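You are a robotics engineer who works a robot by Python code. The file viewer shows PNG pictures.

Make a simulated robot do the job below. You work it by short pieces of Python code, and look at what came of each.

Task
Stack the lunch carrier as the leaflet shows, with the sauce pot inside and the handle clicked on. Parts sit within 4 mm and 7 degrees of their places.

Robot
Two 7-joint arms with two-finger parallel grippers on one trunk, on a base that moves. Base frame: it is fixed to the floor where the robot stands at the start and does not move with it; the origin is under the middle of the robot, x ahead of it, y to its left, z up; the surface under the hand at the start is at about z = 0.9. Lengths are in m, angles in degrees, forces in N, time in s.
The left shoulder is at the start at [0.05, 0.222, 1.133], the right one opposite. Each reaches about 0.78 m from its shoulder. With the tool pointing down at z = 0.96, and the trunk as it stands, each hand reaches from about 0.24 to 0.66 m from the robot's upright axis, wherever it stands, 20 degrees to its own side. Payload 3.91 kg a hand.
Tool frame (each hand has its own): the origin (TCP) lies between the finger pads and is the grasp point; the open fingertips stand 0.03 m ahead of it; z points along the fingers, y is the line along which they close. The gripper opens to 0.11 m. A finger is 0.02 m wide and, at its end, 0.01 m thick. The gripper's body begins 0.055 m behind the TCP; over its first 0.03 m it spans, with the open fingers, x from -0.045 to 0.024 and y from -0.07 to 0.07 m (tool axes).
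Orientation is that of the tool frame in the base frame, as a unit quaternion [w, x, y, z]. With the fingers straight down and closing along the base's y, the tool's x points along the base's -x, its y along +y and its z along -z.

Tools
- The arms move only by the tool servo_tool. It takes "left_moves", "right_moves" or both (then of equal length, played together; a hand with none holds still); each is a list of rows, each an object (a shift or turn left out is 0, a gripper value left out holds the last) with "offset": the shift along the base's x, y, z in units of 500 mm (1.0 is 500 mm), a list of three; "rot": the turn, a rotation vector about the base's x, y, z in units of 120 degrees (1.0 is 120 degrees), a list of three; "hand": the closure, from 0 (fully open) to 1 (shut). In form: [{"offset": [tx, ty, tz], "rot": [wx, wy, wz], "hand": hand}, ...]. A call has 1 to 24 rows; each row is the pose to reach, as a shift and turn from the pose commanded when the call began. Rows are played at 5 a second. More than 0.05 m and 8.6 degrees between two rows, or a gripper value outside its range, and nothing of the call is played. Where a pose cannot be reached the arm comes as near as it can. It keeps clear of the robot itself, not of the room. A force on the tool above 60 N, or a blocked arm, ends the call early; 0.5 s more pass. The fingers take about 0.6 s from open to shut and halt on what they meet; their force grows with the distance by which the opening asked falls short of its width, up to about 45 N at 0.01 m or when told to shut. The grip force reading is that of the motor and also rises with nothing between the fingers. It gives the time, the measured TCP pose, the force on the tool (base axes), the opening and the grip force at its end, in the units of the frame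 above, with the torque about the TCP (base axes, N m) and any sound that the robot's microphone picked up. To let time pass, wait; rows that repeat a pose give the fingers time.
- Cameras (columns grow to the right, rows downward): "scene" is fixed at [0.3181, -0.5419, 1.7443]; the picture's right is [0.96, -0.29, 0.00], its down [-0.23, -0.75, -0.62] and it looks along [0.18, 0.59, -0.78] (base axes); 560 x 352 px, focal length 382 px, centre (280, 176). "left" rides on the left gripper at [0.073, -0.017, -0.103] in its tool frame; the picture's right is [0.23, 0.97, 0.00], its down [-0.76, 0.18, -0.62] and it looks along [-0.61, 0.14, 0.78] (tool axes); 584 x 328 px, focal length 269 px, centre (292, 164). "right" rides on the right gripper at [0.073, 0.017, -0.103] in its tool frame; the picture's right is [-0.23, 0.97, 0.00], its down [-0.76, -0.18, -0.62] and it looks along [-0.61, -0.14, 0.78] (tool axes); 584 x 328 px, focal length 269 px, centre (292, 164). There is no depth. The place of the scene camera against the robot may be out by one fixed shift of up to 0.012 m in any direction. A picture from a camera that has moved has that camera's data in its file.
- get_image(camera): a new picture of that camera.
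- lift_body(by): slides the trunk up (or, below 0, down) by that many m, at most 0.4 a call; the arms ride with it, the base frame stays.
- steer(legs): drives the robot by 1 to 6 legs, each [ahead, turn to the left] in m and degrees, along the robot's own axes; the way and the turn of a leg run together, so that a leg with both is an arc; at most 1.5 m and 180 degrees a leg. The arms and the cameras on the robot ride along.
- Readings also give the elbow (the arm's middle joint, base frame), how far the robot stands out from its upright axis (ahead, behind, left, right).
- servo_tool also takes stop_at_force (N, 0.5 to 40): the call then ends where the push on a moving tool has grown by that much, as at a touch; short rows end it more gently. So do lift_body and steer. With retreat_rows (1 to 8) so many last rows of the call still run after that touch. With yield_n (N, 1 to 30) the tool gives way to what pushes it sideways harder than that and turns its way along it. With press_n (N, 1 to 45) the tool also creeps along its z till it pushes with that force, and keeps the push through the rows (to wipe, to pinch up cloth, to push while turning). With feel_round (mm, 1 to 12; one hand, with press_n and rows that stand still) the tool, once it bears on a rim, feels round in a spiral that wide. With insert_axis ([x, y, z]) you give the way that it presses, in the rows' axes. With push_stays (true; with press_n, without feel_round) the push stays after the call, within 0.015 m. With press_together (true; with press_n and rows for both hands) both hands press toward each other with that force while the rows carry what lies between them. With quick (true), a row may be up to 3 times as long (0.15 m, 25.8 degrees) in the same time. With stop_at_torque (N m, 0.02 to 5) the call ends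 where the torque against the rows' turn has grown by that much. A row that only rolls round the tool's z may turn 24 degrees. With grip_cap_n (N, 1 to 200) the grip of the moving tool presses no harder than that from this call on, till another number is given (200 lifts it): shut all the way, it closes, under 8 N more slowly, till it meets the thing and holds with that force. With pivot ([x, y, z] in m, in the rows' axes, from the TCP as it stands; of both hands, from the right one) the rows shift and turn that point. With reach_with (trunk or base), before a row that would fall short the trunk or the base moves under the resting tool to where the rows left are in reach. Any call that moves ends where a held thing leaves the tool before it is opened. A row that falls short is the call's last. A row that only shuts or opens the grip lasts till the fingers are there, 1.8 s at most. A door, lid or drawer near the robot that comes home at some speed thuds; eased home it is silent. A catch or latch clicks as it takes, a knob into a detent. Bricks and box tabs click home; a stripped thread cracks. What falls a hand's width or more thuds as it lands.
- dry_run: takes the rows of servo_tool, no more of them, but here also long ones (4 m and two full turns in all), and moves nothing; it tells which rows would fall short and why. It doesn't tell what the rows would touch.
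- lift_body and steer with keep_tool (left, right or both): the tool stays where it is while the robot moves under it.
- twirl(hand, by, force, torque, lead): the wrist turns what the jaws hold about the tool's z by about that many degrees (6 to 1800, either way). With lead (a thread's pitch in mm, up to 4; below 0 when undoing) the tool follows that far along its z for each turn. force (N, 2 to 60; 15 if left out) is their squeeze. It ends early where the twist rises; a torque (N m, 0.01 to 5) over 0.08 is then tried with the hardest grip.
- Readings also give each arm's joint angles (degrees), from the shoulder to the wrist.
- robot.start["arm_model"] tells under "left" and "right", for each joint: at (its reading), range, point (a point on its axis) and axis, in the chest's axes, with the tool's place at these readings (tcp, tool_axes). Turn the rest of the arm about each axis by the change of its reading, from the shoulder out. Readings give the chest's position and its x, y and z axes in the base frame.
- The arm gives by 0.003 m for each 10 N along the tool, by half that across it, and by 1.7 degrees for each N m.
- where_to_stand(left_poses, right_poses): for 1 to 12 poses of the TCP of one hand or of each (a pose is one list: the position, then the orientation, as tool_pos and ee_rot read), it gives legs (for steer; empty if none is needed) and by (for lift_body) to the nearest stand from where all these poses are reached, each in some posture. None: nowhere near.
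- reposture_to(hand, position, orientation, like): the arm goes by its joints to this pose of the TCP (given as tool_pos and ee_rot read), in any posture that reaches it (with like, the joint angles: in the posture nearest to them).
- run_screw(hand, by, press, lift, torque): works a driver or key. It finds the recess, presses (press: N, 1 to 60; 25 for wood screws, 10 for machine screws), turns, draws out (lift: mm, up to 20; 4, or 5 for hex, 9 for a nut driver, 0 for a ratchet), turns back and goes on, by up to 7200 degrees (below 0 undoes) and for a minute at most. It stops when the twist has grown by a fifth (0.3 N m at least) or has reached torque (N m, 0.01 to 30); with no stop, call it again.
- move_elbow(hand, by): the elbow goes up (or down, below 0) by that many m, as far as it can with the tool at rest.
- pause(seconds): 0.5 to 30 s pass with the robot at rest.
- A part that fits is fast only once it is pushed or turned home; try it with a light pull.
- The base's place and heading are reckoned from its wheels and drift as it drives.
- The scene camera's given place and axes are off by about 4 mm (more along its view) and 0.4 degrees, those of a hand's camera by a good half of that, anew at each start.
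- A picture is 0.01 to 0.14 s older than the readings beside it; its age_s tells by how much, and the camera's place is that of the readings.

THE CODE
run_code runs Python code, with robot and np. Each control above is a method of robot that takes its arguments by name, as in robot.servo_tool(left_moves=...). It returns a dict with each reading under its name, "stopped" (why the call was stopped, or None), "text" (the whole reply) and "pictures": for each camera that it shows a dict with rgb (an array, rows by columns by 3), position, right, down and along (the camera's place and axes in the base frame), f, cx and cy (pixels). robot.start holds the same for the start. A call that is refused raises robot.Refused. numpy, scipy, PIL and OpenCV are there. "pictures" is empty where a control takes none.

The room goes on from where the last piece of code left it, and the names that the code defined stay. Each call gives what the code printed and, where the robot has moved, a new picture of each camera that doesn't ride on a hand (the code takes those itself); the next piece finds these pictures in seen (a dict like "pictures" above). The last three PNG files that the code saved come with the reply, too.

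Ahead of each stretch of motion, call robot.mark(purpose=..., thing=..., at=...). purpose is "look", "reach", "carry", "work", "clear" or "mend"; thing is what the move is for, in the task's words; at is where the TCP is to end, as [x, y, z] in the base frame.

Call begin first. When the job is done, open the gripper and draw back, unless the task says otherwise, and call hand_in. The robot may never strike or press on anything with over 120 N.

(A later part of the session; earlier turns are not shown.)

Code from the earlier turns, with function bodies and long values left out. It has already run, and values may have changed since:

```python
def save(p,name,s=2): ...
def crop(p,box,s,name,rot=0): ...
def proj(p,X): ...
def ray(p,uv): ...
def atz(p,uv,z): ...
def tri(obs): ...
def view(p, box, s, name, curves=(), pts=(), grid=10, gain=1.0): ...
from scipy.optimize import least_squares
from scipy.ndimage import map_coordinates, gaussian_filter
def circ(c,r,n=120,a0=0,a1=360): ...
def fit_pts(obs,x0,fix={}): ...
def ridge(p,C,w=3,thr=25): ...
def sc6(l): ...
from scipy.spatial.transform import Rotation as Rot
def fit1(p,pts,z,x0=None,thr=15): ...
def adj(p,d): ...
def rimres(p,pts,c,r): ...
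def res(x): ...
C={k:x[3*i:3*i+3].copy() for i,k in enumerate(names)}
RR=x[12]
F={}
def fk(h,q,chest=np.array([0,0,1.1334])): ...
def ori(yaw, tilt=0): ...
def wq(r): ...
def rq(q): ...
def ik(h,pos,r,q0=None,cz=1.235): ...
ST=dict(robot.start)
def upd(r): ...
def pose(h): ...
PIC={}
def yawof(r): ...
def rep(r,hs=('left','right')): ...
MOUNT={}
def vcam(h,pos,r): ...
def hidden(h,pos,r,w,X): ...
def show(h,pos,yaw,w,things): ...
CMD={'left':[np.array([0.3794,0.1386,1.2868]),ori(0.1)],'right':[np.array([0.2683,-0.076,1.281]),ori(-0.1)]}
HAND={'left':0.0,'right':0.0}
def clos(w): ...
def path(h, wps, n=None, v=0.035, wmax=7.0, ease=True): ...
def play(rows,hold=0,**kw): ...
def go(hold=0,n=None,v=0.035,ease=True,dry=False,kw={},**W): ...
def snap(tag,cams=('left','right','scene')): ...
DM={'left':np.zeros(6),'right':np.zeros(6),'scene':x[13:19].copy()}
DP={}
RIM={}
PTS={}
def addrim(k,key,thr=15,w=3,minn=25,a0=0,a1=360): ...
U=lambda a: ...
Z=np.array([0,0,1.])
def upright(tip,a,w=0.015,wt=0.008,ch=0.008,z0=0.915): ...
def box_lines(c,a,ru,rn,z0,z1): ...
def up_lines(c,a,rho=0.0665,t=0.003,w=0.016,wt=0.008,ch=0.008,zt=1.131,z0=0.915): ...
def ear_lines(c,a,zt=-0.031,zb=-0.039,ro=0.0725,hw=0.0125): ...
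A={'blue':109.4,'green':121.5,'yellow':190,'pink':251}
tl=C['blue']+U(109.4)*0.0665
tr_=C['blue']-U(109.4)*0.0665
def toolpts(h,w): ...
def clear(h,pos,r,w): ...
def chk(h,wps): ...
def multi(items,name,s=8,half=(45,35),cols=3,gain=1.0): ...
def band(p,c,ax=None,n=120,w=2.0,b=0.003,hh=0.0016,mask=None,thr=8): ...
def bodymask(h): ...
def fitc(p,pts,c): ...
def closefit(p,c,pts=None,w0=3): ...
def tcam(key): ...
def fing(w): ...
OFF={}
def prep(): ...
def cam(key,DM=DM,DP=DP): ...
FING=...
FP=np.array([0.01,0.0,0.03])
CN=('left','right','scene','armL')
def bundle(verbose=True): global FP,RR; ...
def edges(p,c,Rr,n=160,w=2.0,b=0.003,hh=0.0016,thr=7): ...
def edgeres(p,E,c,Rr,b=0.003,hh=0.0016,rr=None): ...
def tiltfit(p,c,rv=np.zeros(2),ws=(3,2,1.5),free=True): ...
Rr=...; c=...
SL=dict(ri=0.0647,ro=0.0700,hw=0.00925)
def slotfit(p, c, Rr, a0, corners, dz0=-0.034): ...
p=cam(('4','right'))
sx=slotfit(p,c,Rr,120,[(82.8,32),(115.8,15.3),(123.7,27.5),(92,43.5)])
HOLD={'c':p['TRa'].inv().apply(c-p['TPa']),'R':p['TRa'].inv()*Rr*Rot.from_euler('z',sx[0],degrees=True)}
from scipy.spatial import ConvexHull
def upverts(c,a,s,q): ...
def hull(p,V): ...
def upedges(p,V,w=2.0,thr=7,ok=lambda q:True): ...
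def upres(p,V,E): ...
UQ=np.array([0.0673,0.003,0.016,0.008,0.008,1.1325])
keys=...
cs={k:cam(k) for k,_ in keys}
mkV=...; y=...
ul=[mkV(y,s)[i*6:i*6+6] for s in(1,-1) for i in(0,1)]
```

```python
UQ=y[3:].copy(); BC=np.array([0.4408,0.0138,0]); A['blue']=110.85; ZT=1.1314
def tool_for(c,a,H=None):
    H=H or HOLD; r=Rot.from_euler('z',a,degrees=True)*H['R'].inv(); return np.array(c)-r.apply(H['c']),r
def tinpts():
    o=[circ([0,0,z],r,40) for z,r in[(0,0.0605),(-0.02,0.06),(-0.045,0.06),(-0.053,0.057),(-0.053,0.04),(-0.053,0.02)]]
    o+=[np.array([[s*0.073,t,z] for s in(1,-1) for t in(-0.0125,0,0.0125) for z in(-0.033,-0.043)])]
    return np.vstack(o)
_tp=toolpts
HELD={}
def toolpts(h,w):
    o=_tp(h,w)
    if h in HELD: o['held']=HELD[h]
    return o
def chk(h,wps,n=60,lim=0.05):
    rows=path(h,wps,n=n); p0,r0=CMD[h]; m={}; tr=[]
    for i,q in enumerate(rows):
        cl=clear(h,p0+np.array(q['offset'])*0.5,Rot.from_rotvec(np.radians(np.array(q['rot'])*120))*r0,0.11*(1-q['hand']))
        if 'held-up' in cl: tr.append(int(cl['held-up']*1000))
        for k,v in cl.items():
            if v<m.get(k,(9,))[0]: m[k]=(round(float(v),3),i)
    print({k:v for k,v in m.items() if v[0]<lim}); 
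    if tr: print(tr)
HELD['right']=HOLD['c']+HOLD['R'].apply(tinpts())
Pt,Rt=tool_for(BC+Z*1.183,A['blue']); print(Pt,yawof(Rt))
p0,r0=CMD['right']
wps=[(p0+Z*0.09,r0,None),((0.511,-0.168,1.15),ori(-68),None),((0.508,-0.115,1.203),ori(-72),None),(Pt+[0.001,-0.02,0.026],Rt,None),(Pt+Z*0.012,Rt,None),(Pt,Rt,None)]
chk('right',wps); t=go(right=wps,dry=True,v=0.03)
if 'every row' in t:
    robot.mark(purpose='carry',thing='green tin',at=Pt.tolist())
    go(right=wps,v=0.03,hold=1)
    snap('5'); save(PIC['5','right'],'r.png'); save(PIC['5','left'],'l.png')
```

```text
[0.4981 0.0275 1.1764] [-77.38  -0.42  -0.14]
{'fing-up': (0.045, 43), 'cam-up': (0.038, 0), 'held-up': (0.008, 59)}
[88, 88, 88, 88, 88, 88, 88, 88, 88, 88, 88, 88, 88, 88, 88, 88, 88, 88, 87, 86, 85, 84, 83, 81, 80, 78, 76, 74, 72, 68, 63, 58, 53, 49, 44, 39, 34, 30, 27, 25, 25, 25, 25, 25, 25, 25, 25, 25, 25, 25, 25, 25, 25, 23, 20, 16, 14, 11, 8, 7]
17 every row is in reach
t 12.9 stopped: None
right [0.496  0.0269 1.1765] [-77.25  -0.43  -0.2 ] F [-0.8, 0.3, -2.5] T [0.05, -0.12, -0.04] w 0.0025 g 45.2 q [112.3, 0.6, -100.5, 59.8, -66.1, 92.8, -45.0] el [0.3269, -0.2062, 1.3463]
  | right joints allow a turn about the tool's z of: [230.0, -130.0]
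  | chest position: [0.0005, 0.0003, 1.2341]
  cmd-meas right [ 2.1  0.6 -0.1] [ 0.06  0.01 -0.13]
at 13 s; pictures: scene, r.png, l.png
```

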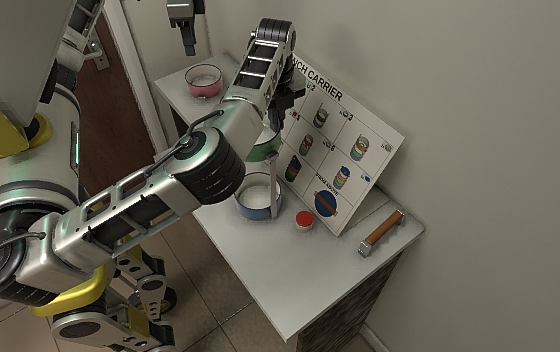

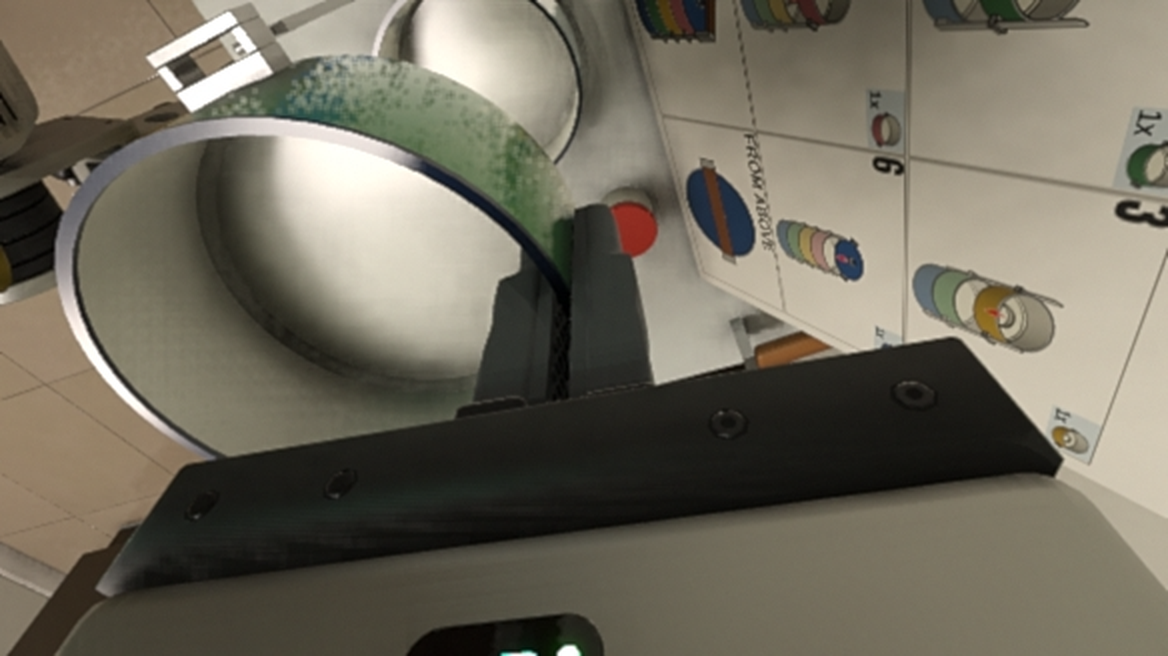

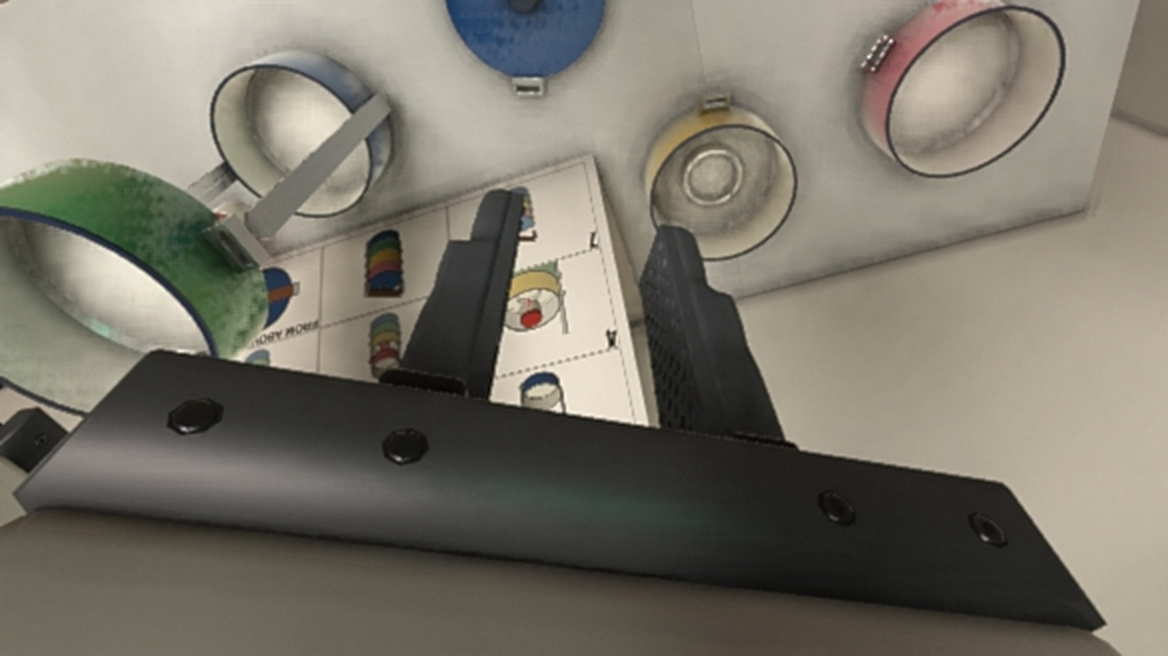

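```python
def UL(c=None,a=None): 
    c=BC if c is None else c; a=A['blue'] if a is None else a
    return [upverts(c.copy(),a,s,UQ)[i*6:i*6+6] for s in(1,-1) for i in(0,1)]
def held_world(p,H=None):
    H=H or HOLD; return p['TPa']+p['TRa'].apply(H['c']),p['TRa']*H['R']
def slot_lines(c,Rr,zt=-0.0333,zb=-0.0423):
    o=[]
    for aa in(0,180):
        o+=[c+Rr.apply(l) for l in box_lines(np.zeros(3),aa,(SL['ri'],SL['ro']),SL['hw'],zb,zt)]
    return o
p=cam(('5','right')); c,Rr=held_world(p); print(c,Rr.as_euler('zyx',degrees=True),PIC['5','right']['position']-OFF['right']-p['TRa'].apply(MOUNT['right']['position']))
view(p,(65,0,200,70),11,'a.png',UL()[:2]+slot_lines(c,Rr)[:2])
view(p,(65,0,200,70),11,'b.png')
view(cam(('5','left')),(90,85,160,145),16,'c.png',UL()[:2]+slot_lines(c,Rr)[:2])
```

```text
[0.4393 0.0136 1.1836] [110.9448   0.0204  -0.0848] [0.4972 0.0279 1.1774]
at 13 s; pictures: a.png, b.png, c.png
```

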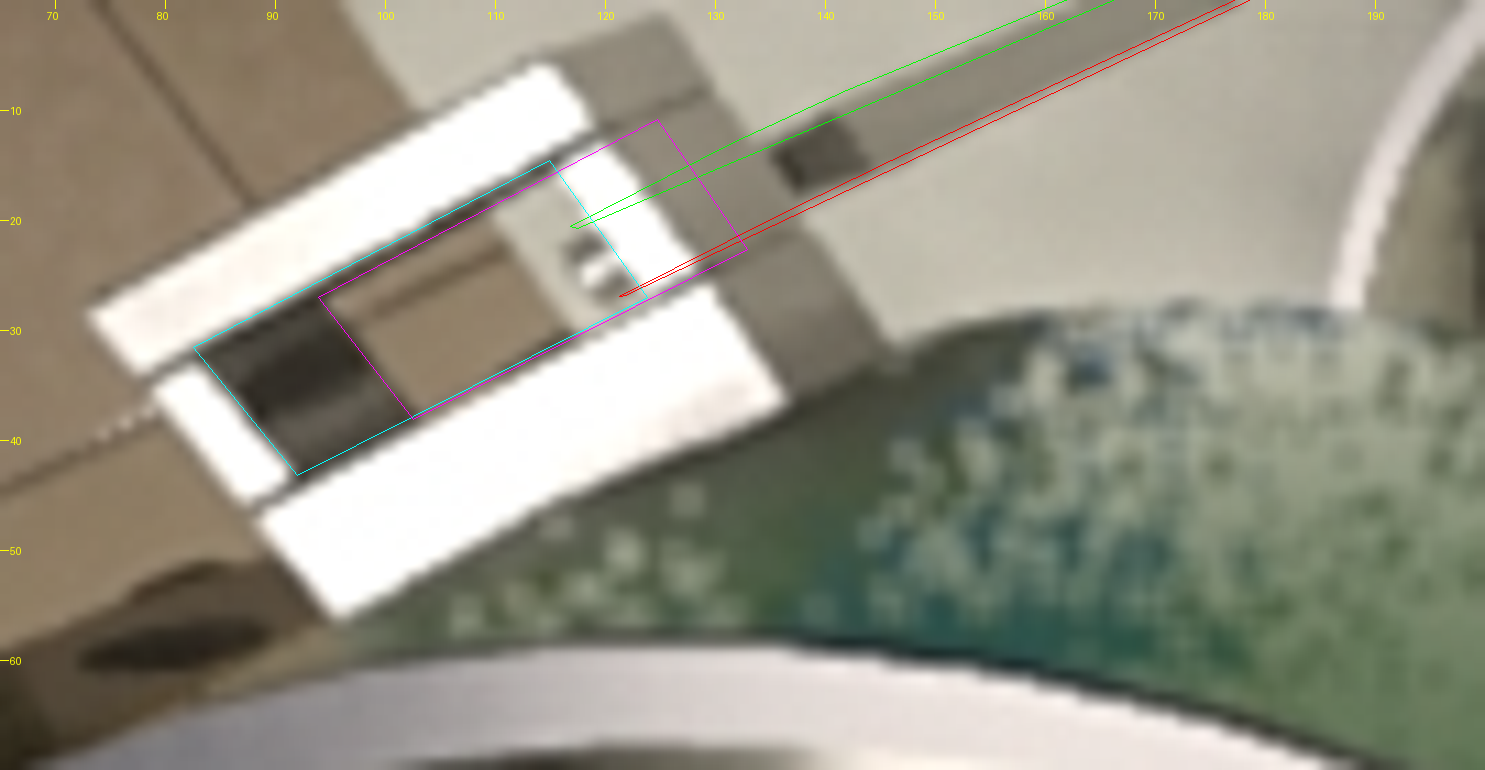

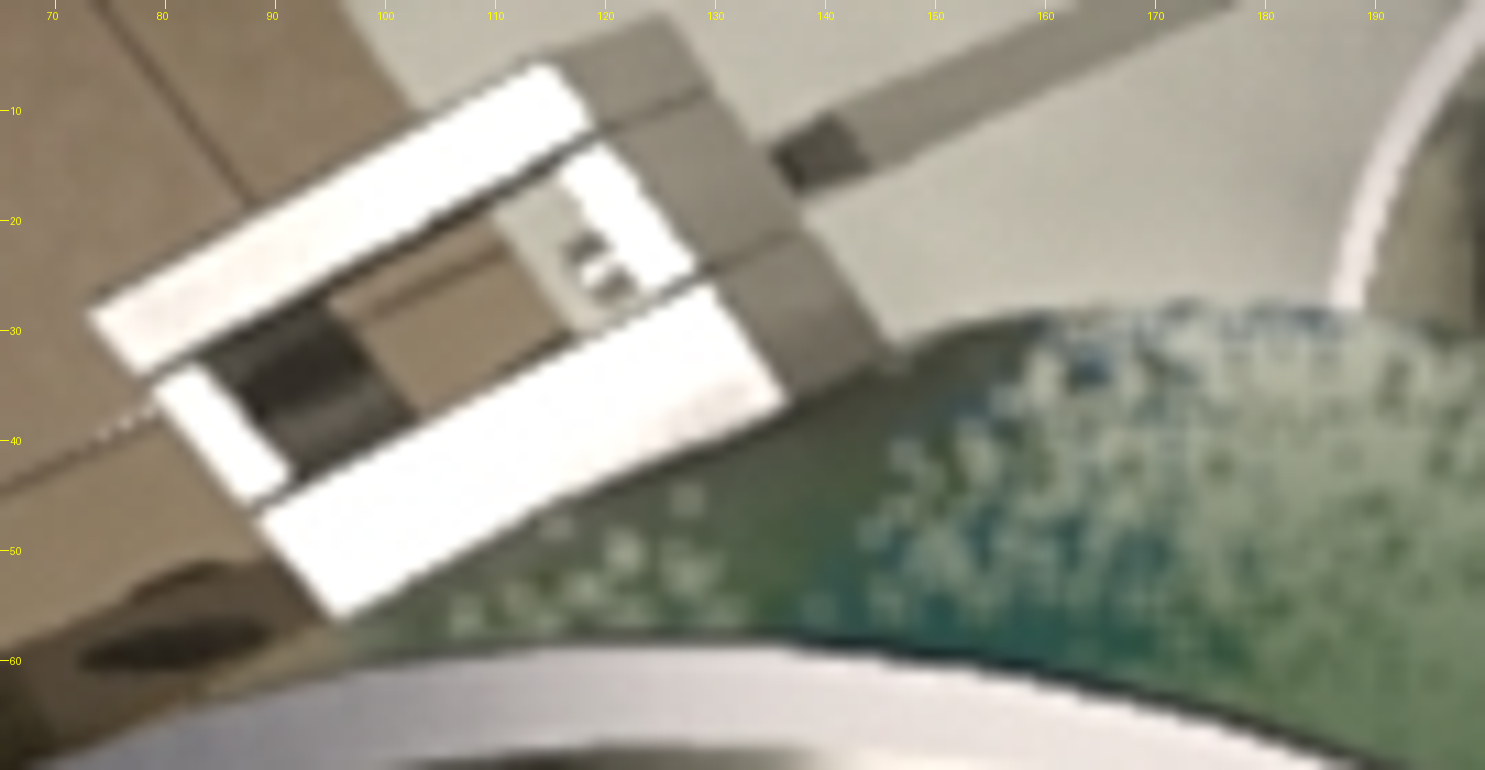

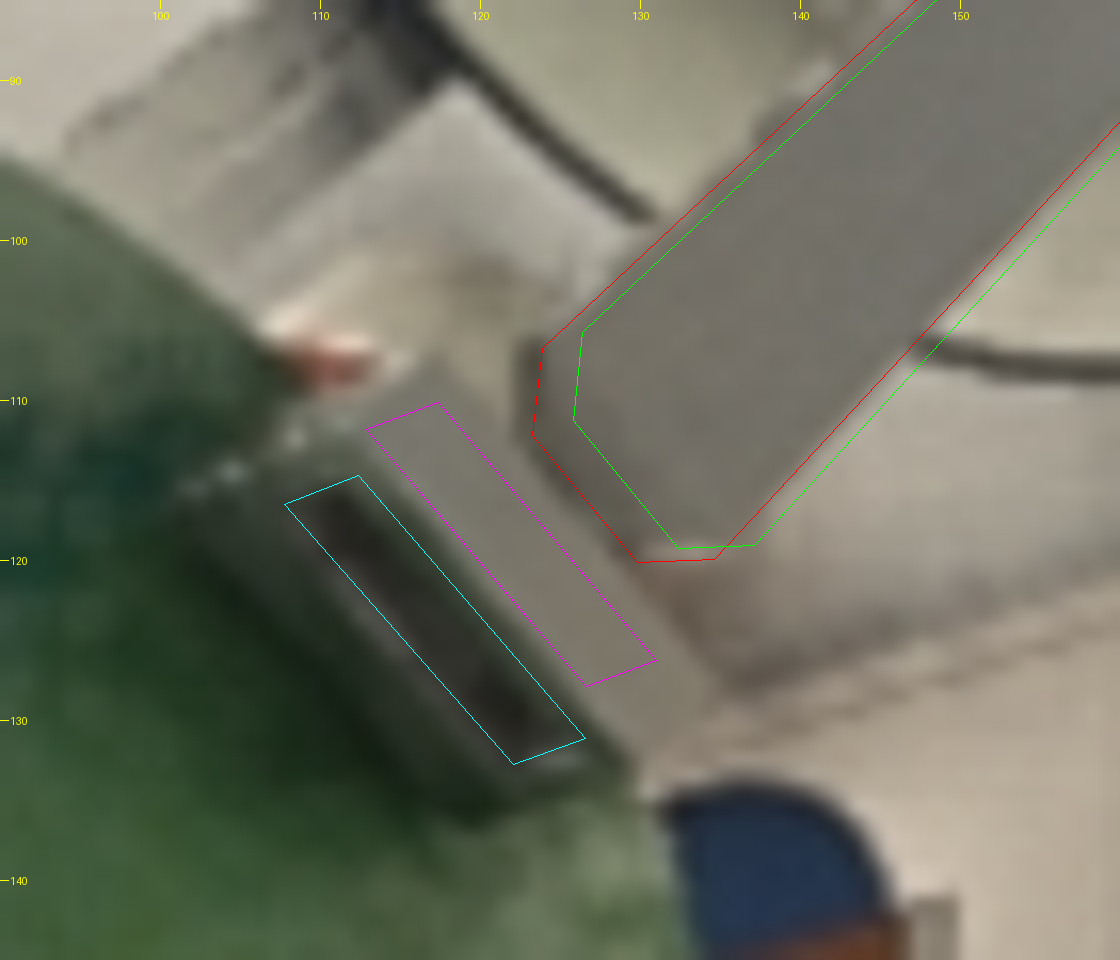

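```python
def rows_z(h,dxy,dzs,drot=np.zeros(3),nb=3):
    return [{'offset':(np.r_[np.array(dxy)*min(1,(i+1)/nb),-dz]/0.5).tolist(),'rot':(np.array(drot)*min(1,(i+1)/nb)/120).tolist(),'hand':HAND[h]} for i,dz in enumerate(dzs)]
robot.mark(purpose='carry',thing='green tin',at=[0.498,0.0275,0.994])
r=play({'right':rows_z('right',[0.0012,0.0003],[0.002,0.004,0.006,0.008,0.010,0.012,0.014,0.016,0.019,0.023,0.028,0.033])},stop_at_force=3)
snap('6')
p=cam(('6','right')); c,Rr=held_world(p); print(c,Rr.as_euler('zyx',degrees=True))
view(p,(40,0,200,80),9,'a.png',UL()[:2]+slot_lines(c,Rr)[:2])
view(cam(('6','left')),(0,20,210,190),6,'c.png',UL()[:2]+slot_lines(c,Rr)[:2]+[circ(C['blue'],RR)])
view(cam(('6','scene')),(220,120,310,230),10,'b.png',UL()[2:]+slot_lines(c,Rr)[2:])
```

```text
t 15.6 stopped: None
right [0.4989 0.0271 1.1421] [-77.25  -0.36  -0.29] F [-1.6, -0.5, -2.4] T [0.02, -0.02, 0.06] w 0.0025 g 44.5 q [109.2, 1.1, -102.0, 61.8, -68.1, 89.4, -44.1] el [0.3337, -0.21, 1.3276]
  | right joints allow a turn about the tool's z of: [230.0, -130.0]
  | chest position: [0.0005, 0.0003, 1.2341]
  cmd-meas right [0.4 0.7 1.3] [ 0.15 -0.06 -0.13]
[0.4412 0.0139 1.1494] [110.9586   0.1221  -0.1285]
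at 16 s; pictures: scene, a.png, c.png, b.png
```

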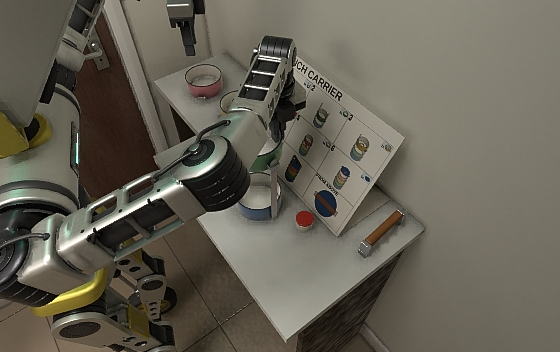

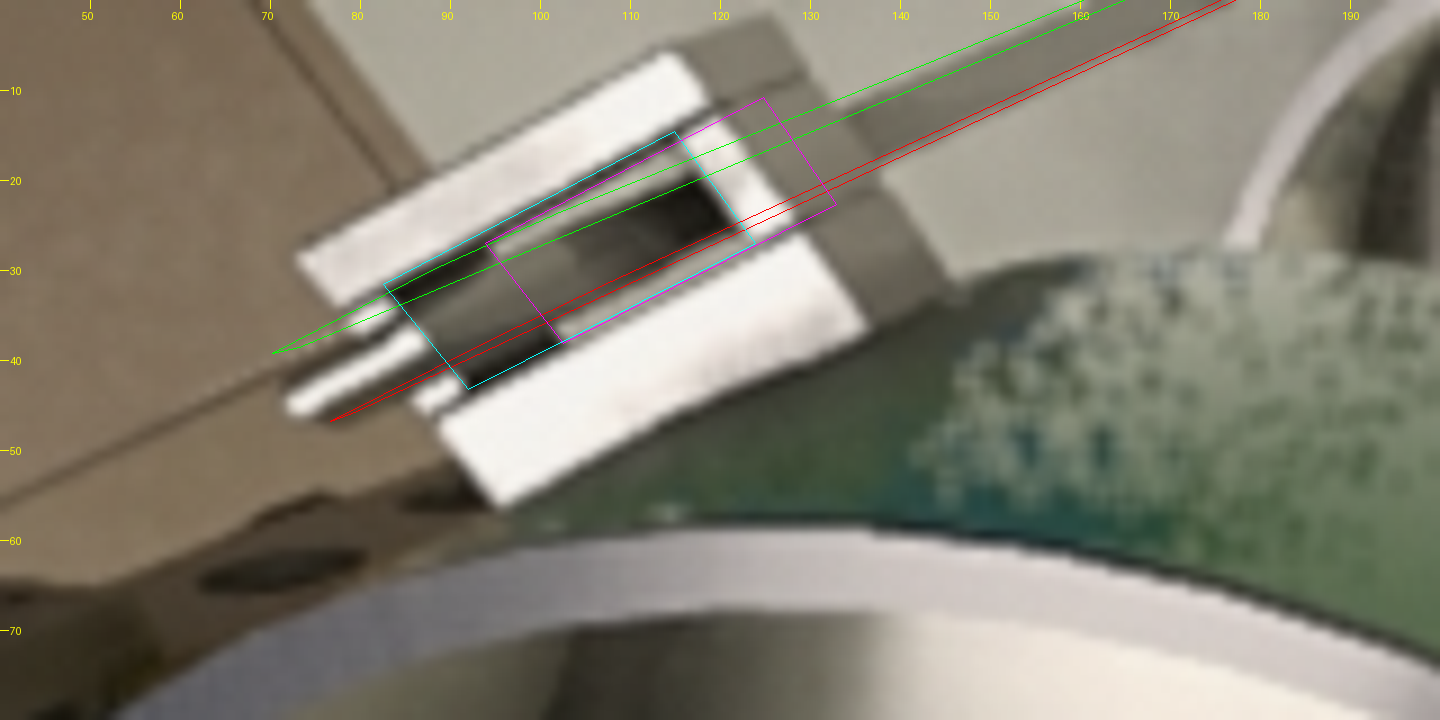

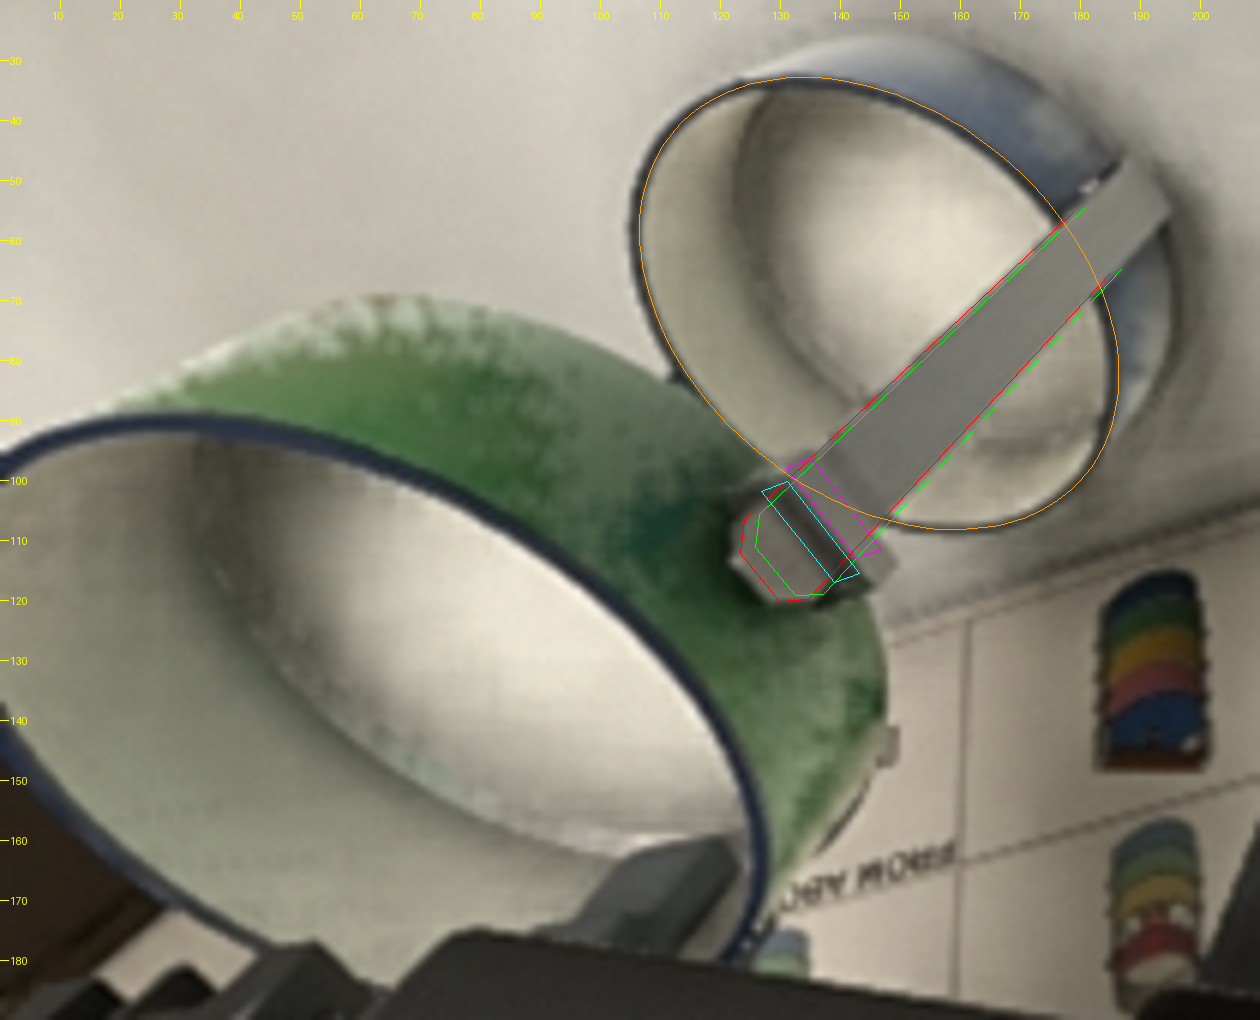

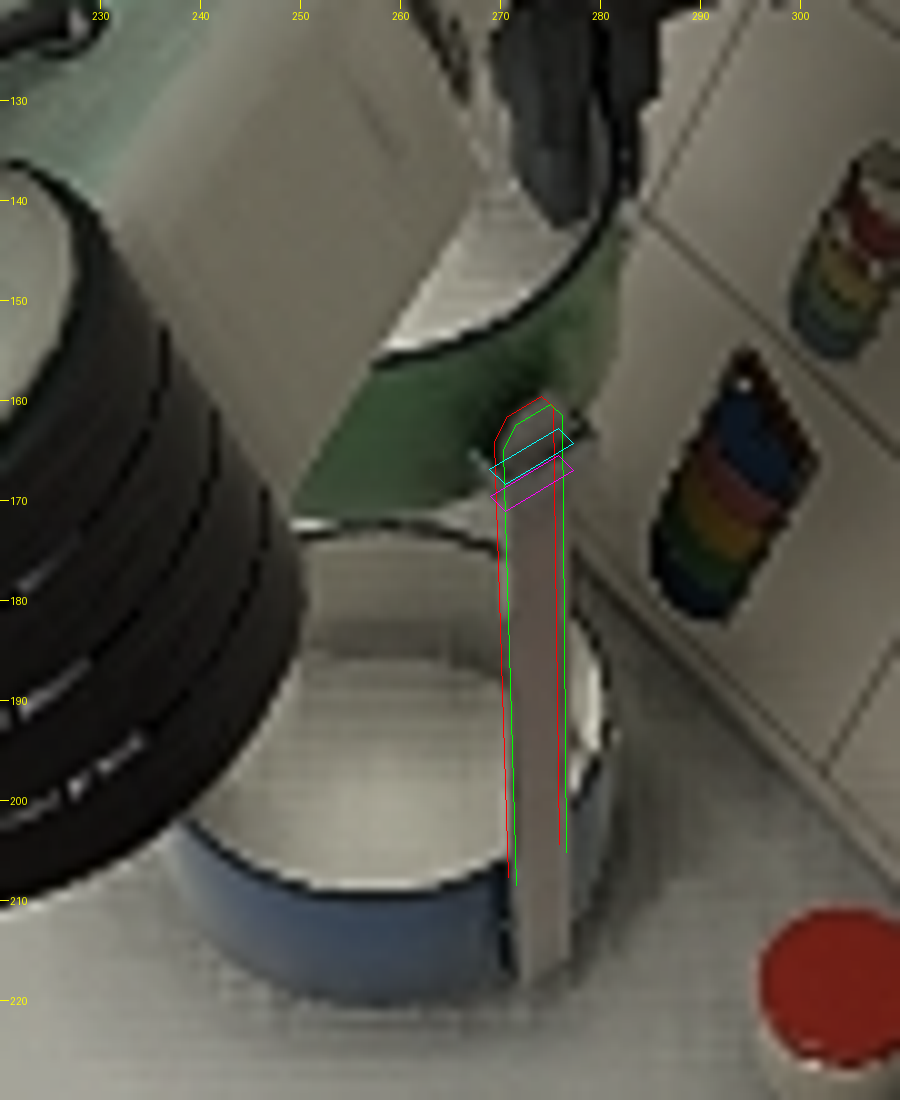

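```python
dzs=list(np.linspace(0.01,0.135,11))+[0.139,0.142,0.144,0.146,0.148,0.150,0.152,0.154,0.156]
r=play({'right':rows_z('right',[-0.0003,-0.0002],dzs)},stop_at_force=4)
snap('7')
p=cam(('7','right')); c,Rr=held_world(p); print(c,Rr.as_euler('zyx',degrees=True))
save(PIC['7','right'],'r.png')
view(cam(('7','left')),(0,10,230,190),6,'c.png',UL()+[circ(C['blue'],RR),circ(c,RR)])
```

```text
t 22.7 stopped: stopped in row 17 (right hand): the force on the tool changed by as much as was asked; the commanded pose now lies on the row's line, as far along as the tool got
right [0.5002 0.0268 0.9991] [-77.25  -0.27  -0.21] F [-0.3, 0.1, -0.1] T [0.02, 0.0, 0.05] w 0.0025 g 45.7 q [96.1, 0.7, -110.1, 64.9, -75.8, 74.8, -41.5] el [0.344, -0.2079, 1.2585]
  | right joints allow a turn about the tool's z of: [230.0, -130.0]
  | chest position: [0.0004, 0.0003, 1.2336]
  | stopped in row 17 (right hand): the force on the tool changed by as much as was asked; the commanded pose now lies on the row's line, as far along as the tool got
  cmd-meas right [0. 0. 0.] [0. 0. 0.]
[0.4428 0.0131 1.006 ] [110.9331   0.1578  -0.0805]
at 23 s; pictures: scene, r.png, c.png
```

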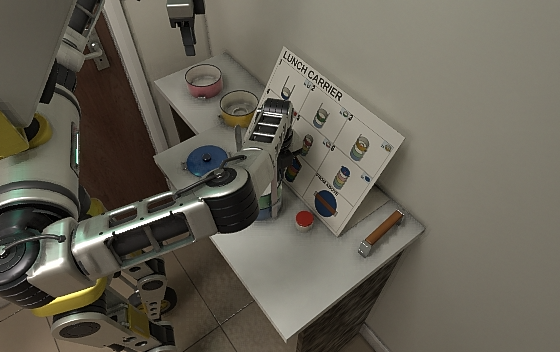

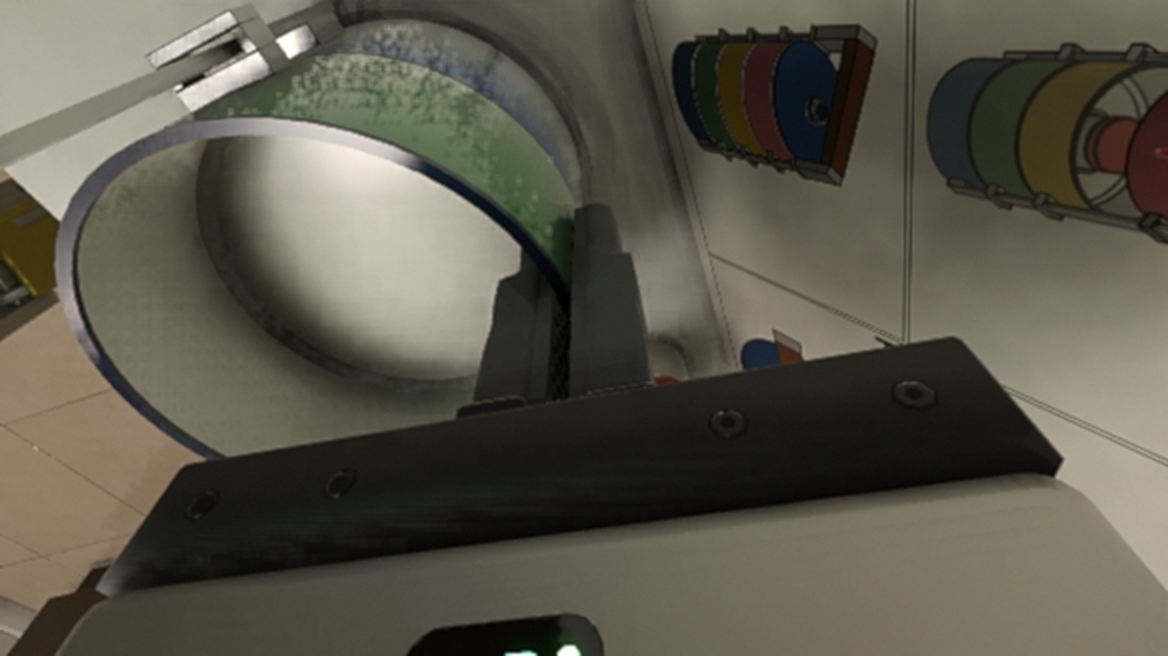

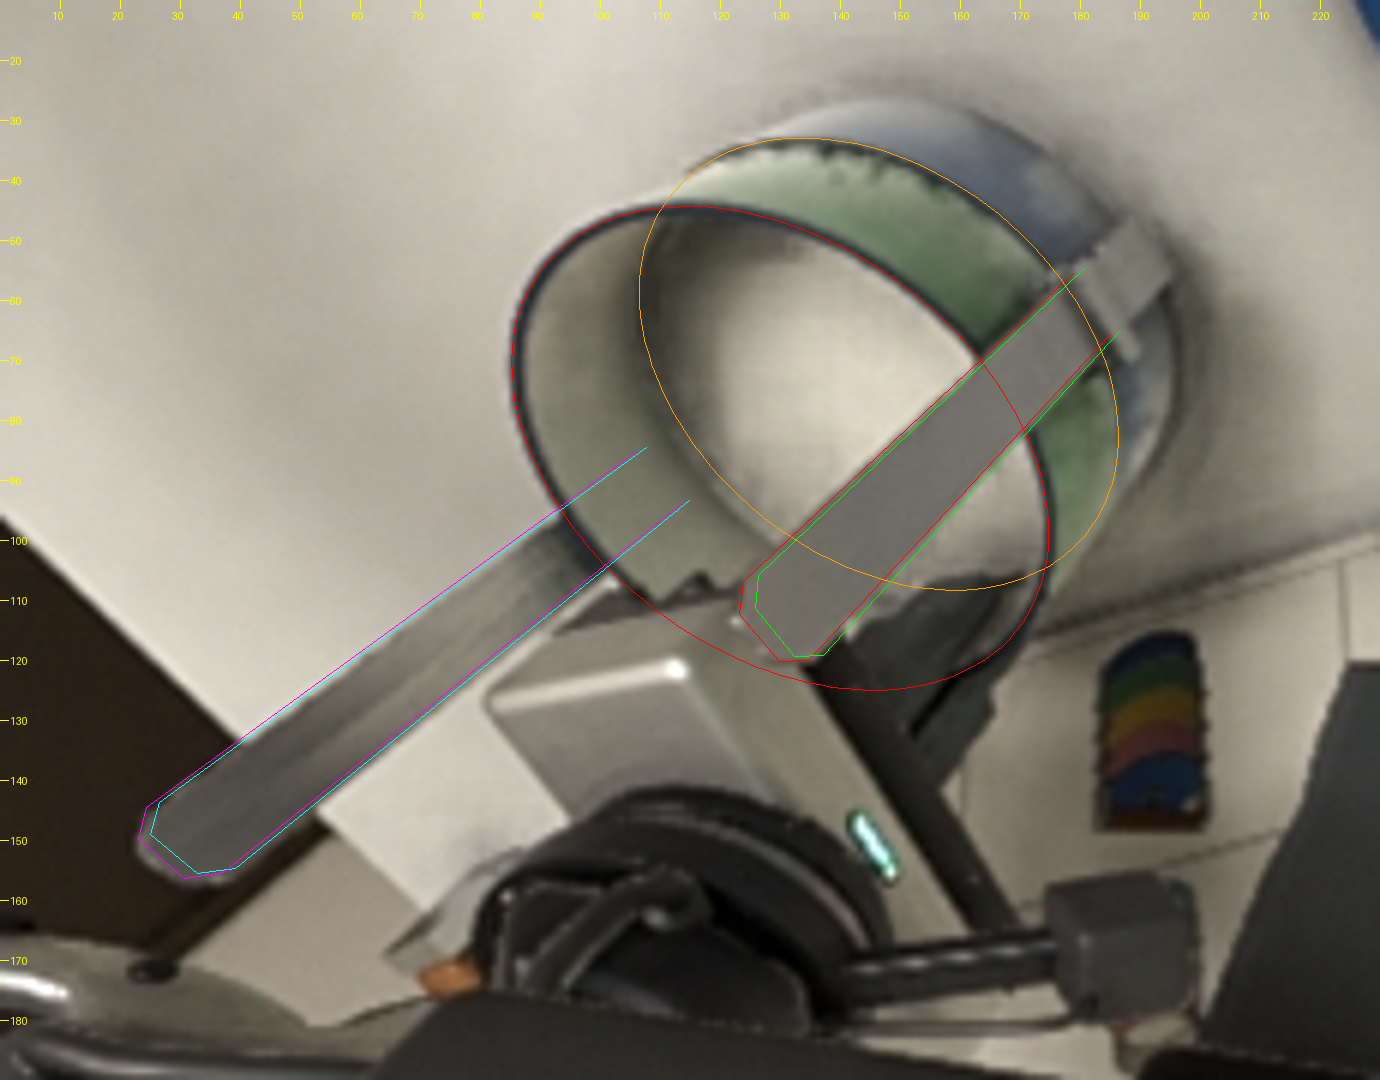

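```python
p4=cam(('4','right')); c4,R4=held_world(p4)
view(p4,(130,10,300,120),9,'a.png',[c4+R4.apply(circ([0,0,z],0.060)) for z in(-0.044,-0.048,-0.052)])
for k,o in {'leafBL':[(('0','scene'),(244.3,139)),(('0','right'),(519,105)),(('0','left'),(350,98)),(('1','left'),(341,74.5)),(('2','left'),(295.5,77.5))],
 'corner':[(('2','scene'),(857/3,1020/3)),(('2','right'),(144,58))]}.items():
    print(k,tri([(cam(a),b) for a,b in o]))
view(p,(130,0,300,110),9,'b.png',[circ(C['blue'],0.0605),c+Rr.apply(circ([0,0,-0.048],0.06))])
view(cam(('7','scene')),(230,180,300,230),18,'c.png',gain=1.8)
```

```text
leafBL (array([0.4604, 0.2473, 0.904 ]), [array([-0.1,  0.3]), array([ 1.4, -0.1]), array([-0.6,  0.2]), array([-0.7, -0. ]), array([ 0.7, -0. ])])
corner (array([ 0.4031, -0.3392,  0.898 ]), [array([ 0.5, -0.2]), array([-0.4, -0.6])])
at 23 s; pictures: a.png, b.png, c.png
```

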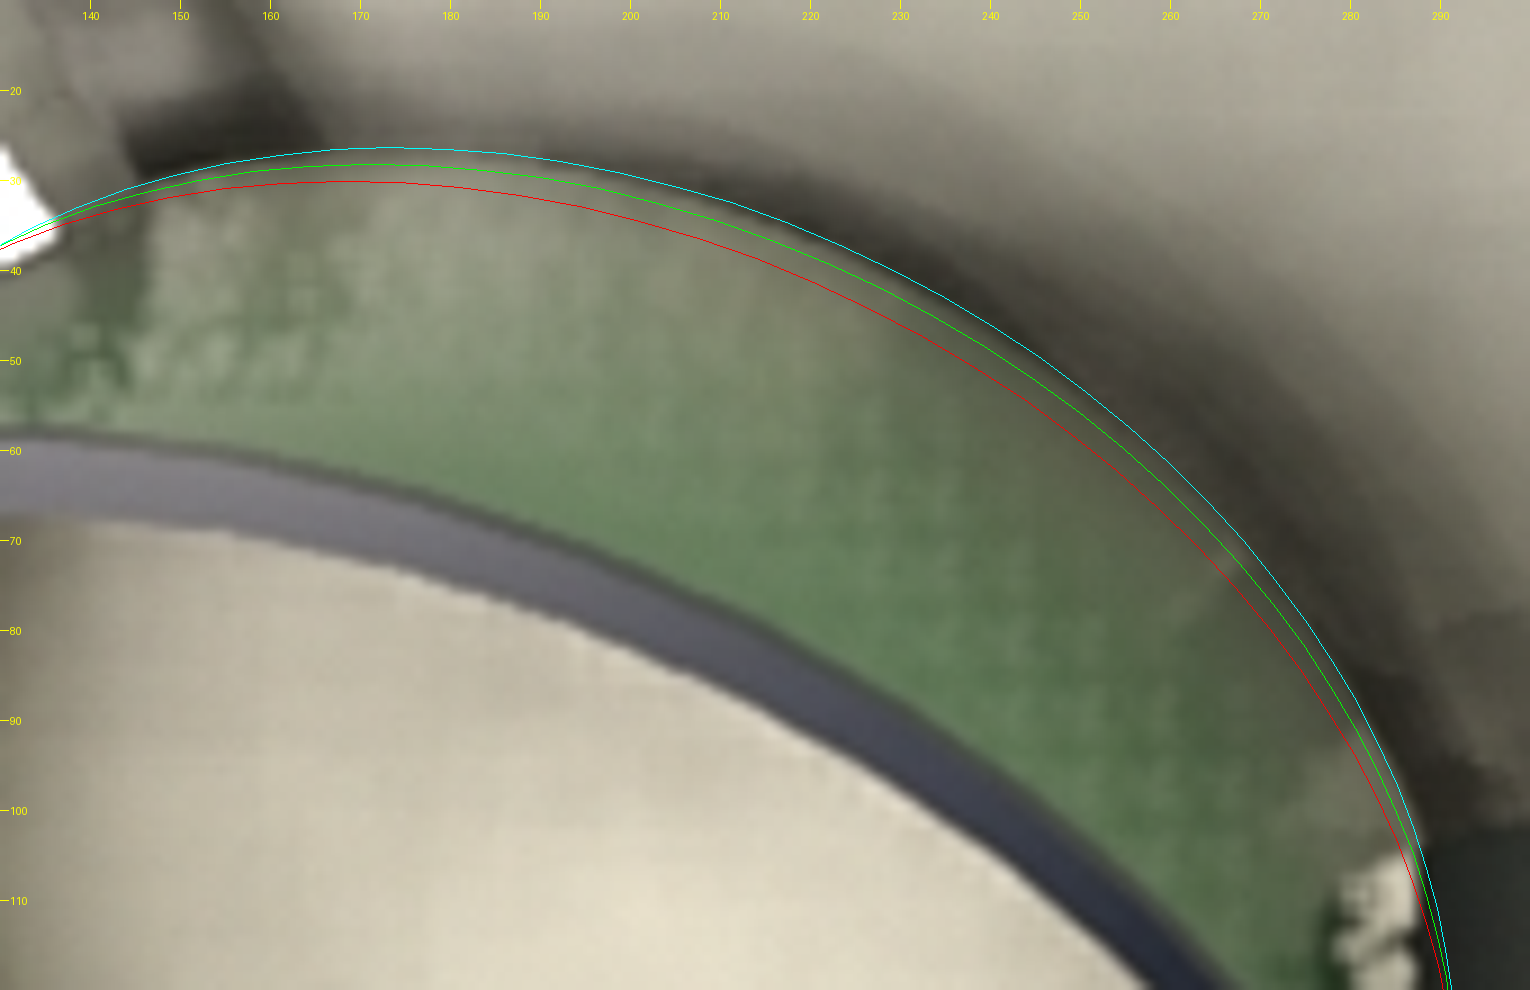

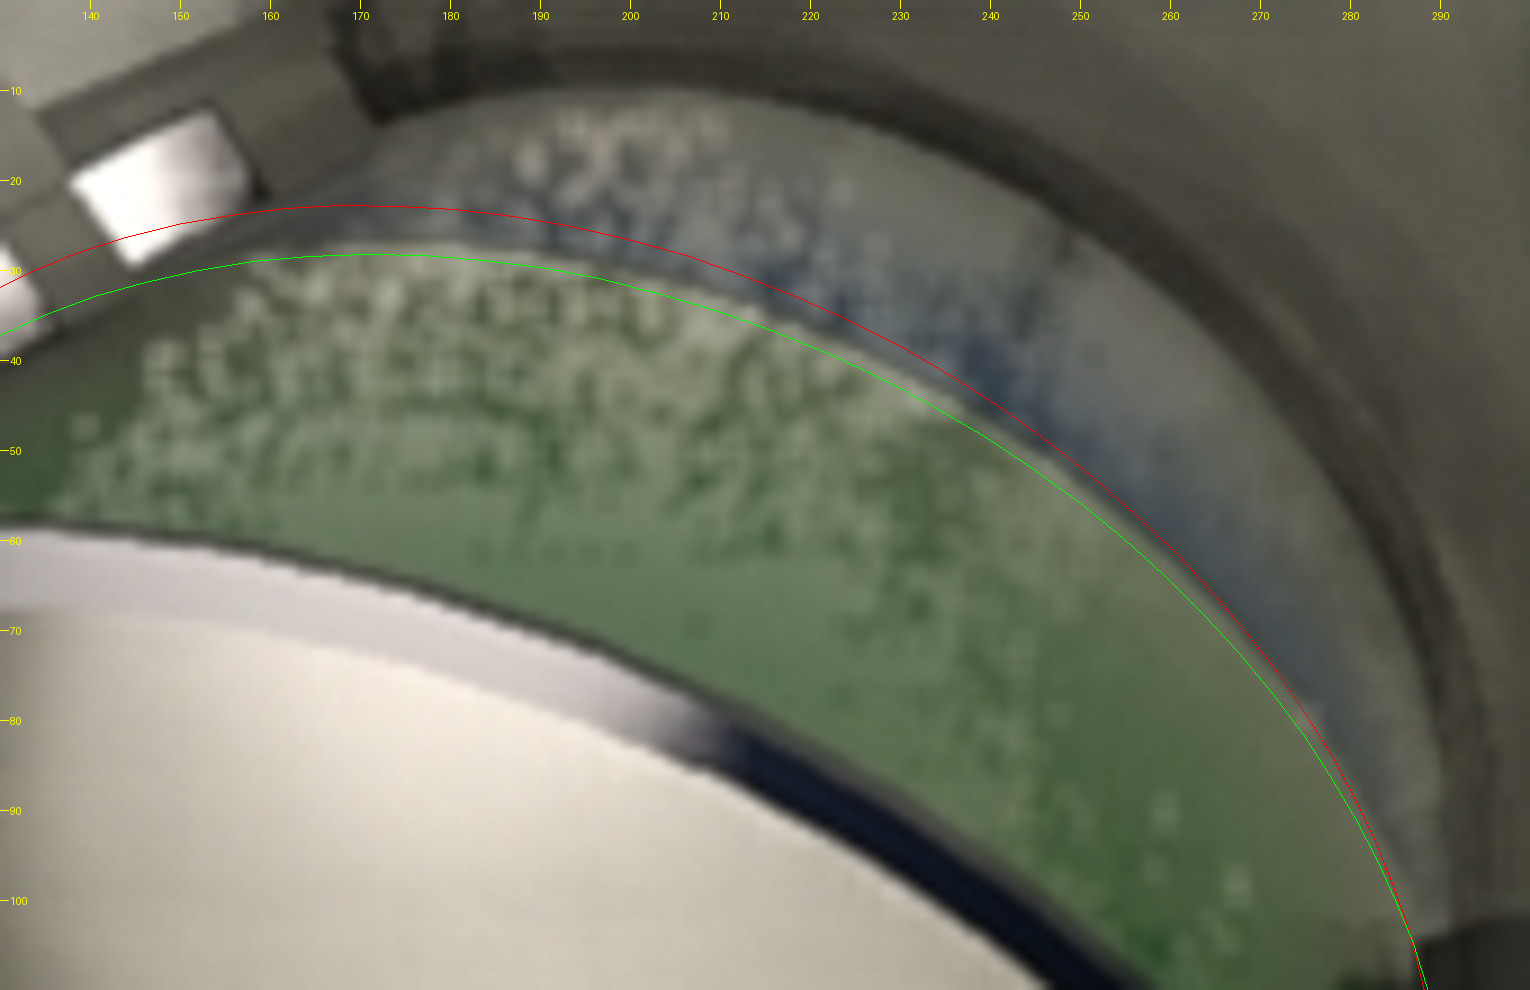

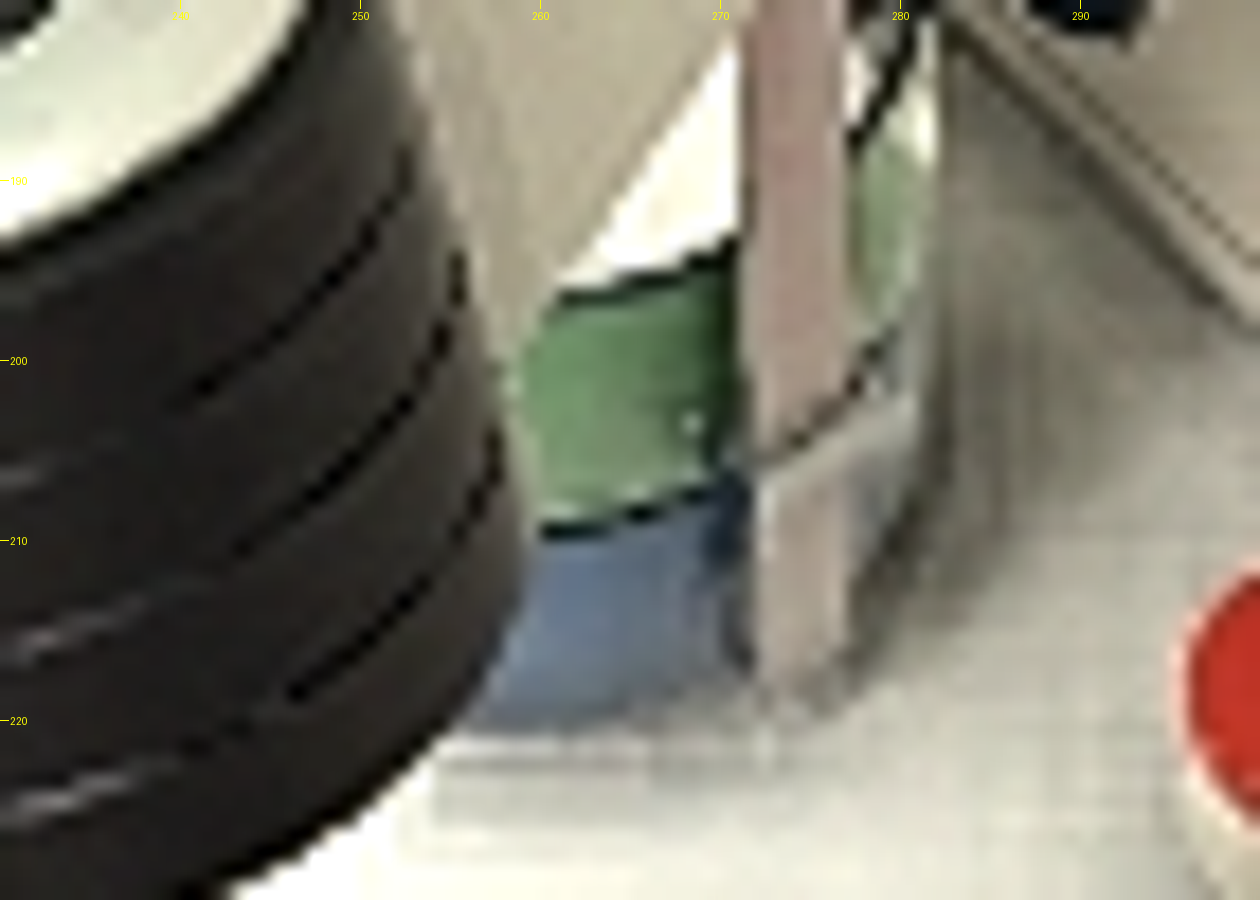

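```python
def multifit(keys,c0,thr=15,cams=None):
    c=np.array(c0,float); cs=cams or [cam(k) for k in keys]
    for w in(2,1.2):
        B=[np.array(ridge(p,circ(c,RR,160),w=w,thr=thr)) for p in cs]
        s=least_squares(lambda y:np.concatenate([rimres(p,b,y,RR) for p,b in zip(cs,B) if len(b)]),c,loss='soft_l1',f_scale=0.15,x_scale=0.01); c=s.x
    print(c,[len(b) for b in B],np.median(abs(s.fun)).round(2)); return c
for k in '2356': multifit([(k,'left')],C['blue'])
multifit([('7','left')],c); multifit([('7','left'),('7','scene')],c); multifit([('6','left'),('6','scene')],C['blue'])
print(PIC['7','right']['position']-OFF['right']-p['TRa'].apply(MOUNT['right']['position']),fk('right',ST['right_joint angles'],np.array(ST['chest position']))[0],fk('right',[91.6, 32.0, -111.6, 79.6, -84.6, 69.8, -68.1],np.array([0.0012, 0.0008, 1.2336]))[0])
```

```text
[0.4409 0.0144 0.9538] [134] 0.13
[0.4408 0.0139 0.9535] [134] 0.11
[0.441  0.0138 0.9537] [133] 0.12
[0.4416 0.0134 0.9539] [128] 0.16
[0.4433 0.0137 1.0051] [105] 0.14
[0.4431 0.0142 1.0059] [106, 39] 0.22
[0.4416 0.0134 0.9538] [128, 83] 0.17
[0.4999 0.0269 0.9994] [0.4993 0.0279 0.9974] [ 0.5148 -0.1805  0.9462]
at 23 s; pictures: none, as the robot has not moved
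```

```python
X,e=tri([(cam(('0','left')),(258.5,162.5)),(cam(('1','left')),(264.5,127.5)),(cam(('0','scene')),(285.3,141.5)),(cam(('2','right')),(459.5,78.5))]); print(X,e)
BR=tri([(cam(('0','scene')),(338,236)),(cam(('2','left')),(103,141)),(cam(('2','right')),(288.5,125)),(cam(('3','right')),(441,88))]); print(BR)
BL=np.array([0.4604,0.2473,0.904]); BR=BR[0]
nrm=np.cross(BL-BR,X-BR); nrm/=np.linalg.norm(nrm); print(nrm,np.degrees(np.arcsin(abs(nrm[2]))),BL@U(109.5),BL@U(19.5),BR@U(109.5),BR@U(19.5))
Sa=cam(('0','scene'))
for uv in[(851/3,139/3),(1217/3,413/3)]:
    d=ray(Sa,uv); Q=Sa['position']+d*((BR-Sa['position'])@nrm)/(d@nrm); print(Q,Q@U(109.5),Q@U(19.5))
def earl(k,a): 
    o=box_lines(C[k],a,(0.06,0.0728),0.0123,C[k][2]-0.0423,C[k][2]-0.0333)+box_lines(C[k],a,(SL['ri'],SL['ro']),SL['hw'],C[k][2]-0.0423,C[k][2]-0.0333)[:1]; return o
A['yellow']=189; A['pink']=251.5
multi([((t,'left'),C[k]+U(A[k])*0.066-Z*0.036,earl(k,A[k])) for k in('yellow','pink') for t in '012'],'a.png',s=14,half=(18,16))
```

```text
[0.552  0.1298 0.9838] [array([0.3, 0.3]), array([-0.1, -0.4]), array([-0., -0.]), array([-0.2,  0.3])]
(array([ 0.5995, -0.1461,  0.9055]), [array([-0.8,  0.2]), array([ 0.4, -0.7]), array([-0.2,  1.8]), array([ 0.7, -1.2])])
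[ 0.8107  0.2846 -0.5117] 30.776390807013335 0.07943056275586752 0.5165425787873504 -0.3378510476852625 0.5163242093887367
[0.6018 0.304  1.1595] 0.08571683357172383 0.6687258933216862
[ 0.7436 -0.0956  1.1618] -0.3383339758279085 0.6689902011837975
at 23 s; pictures: a.png
```

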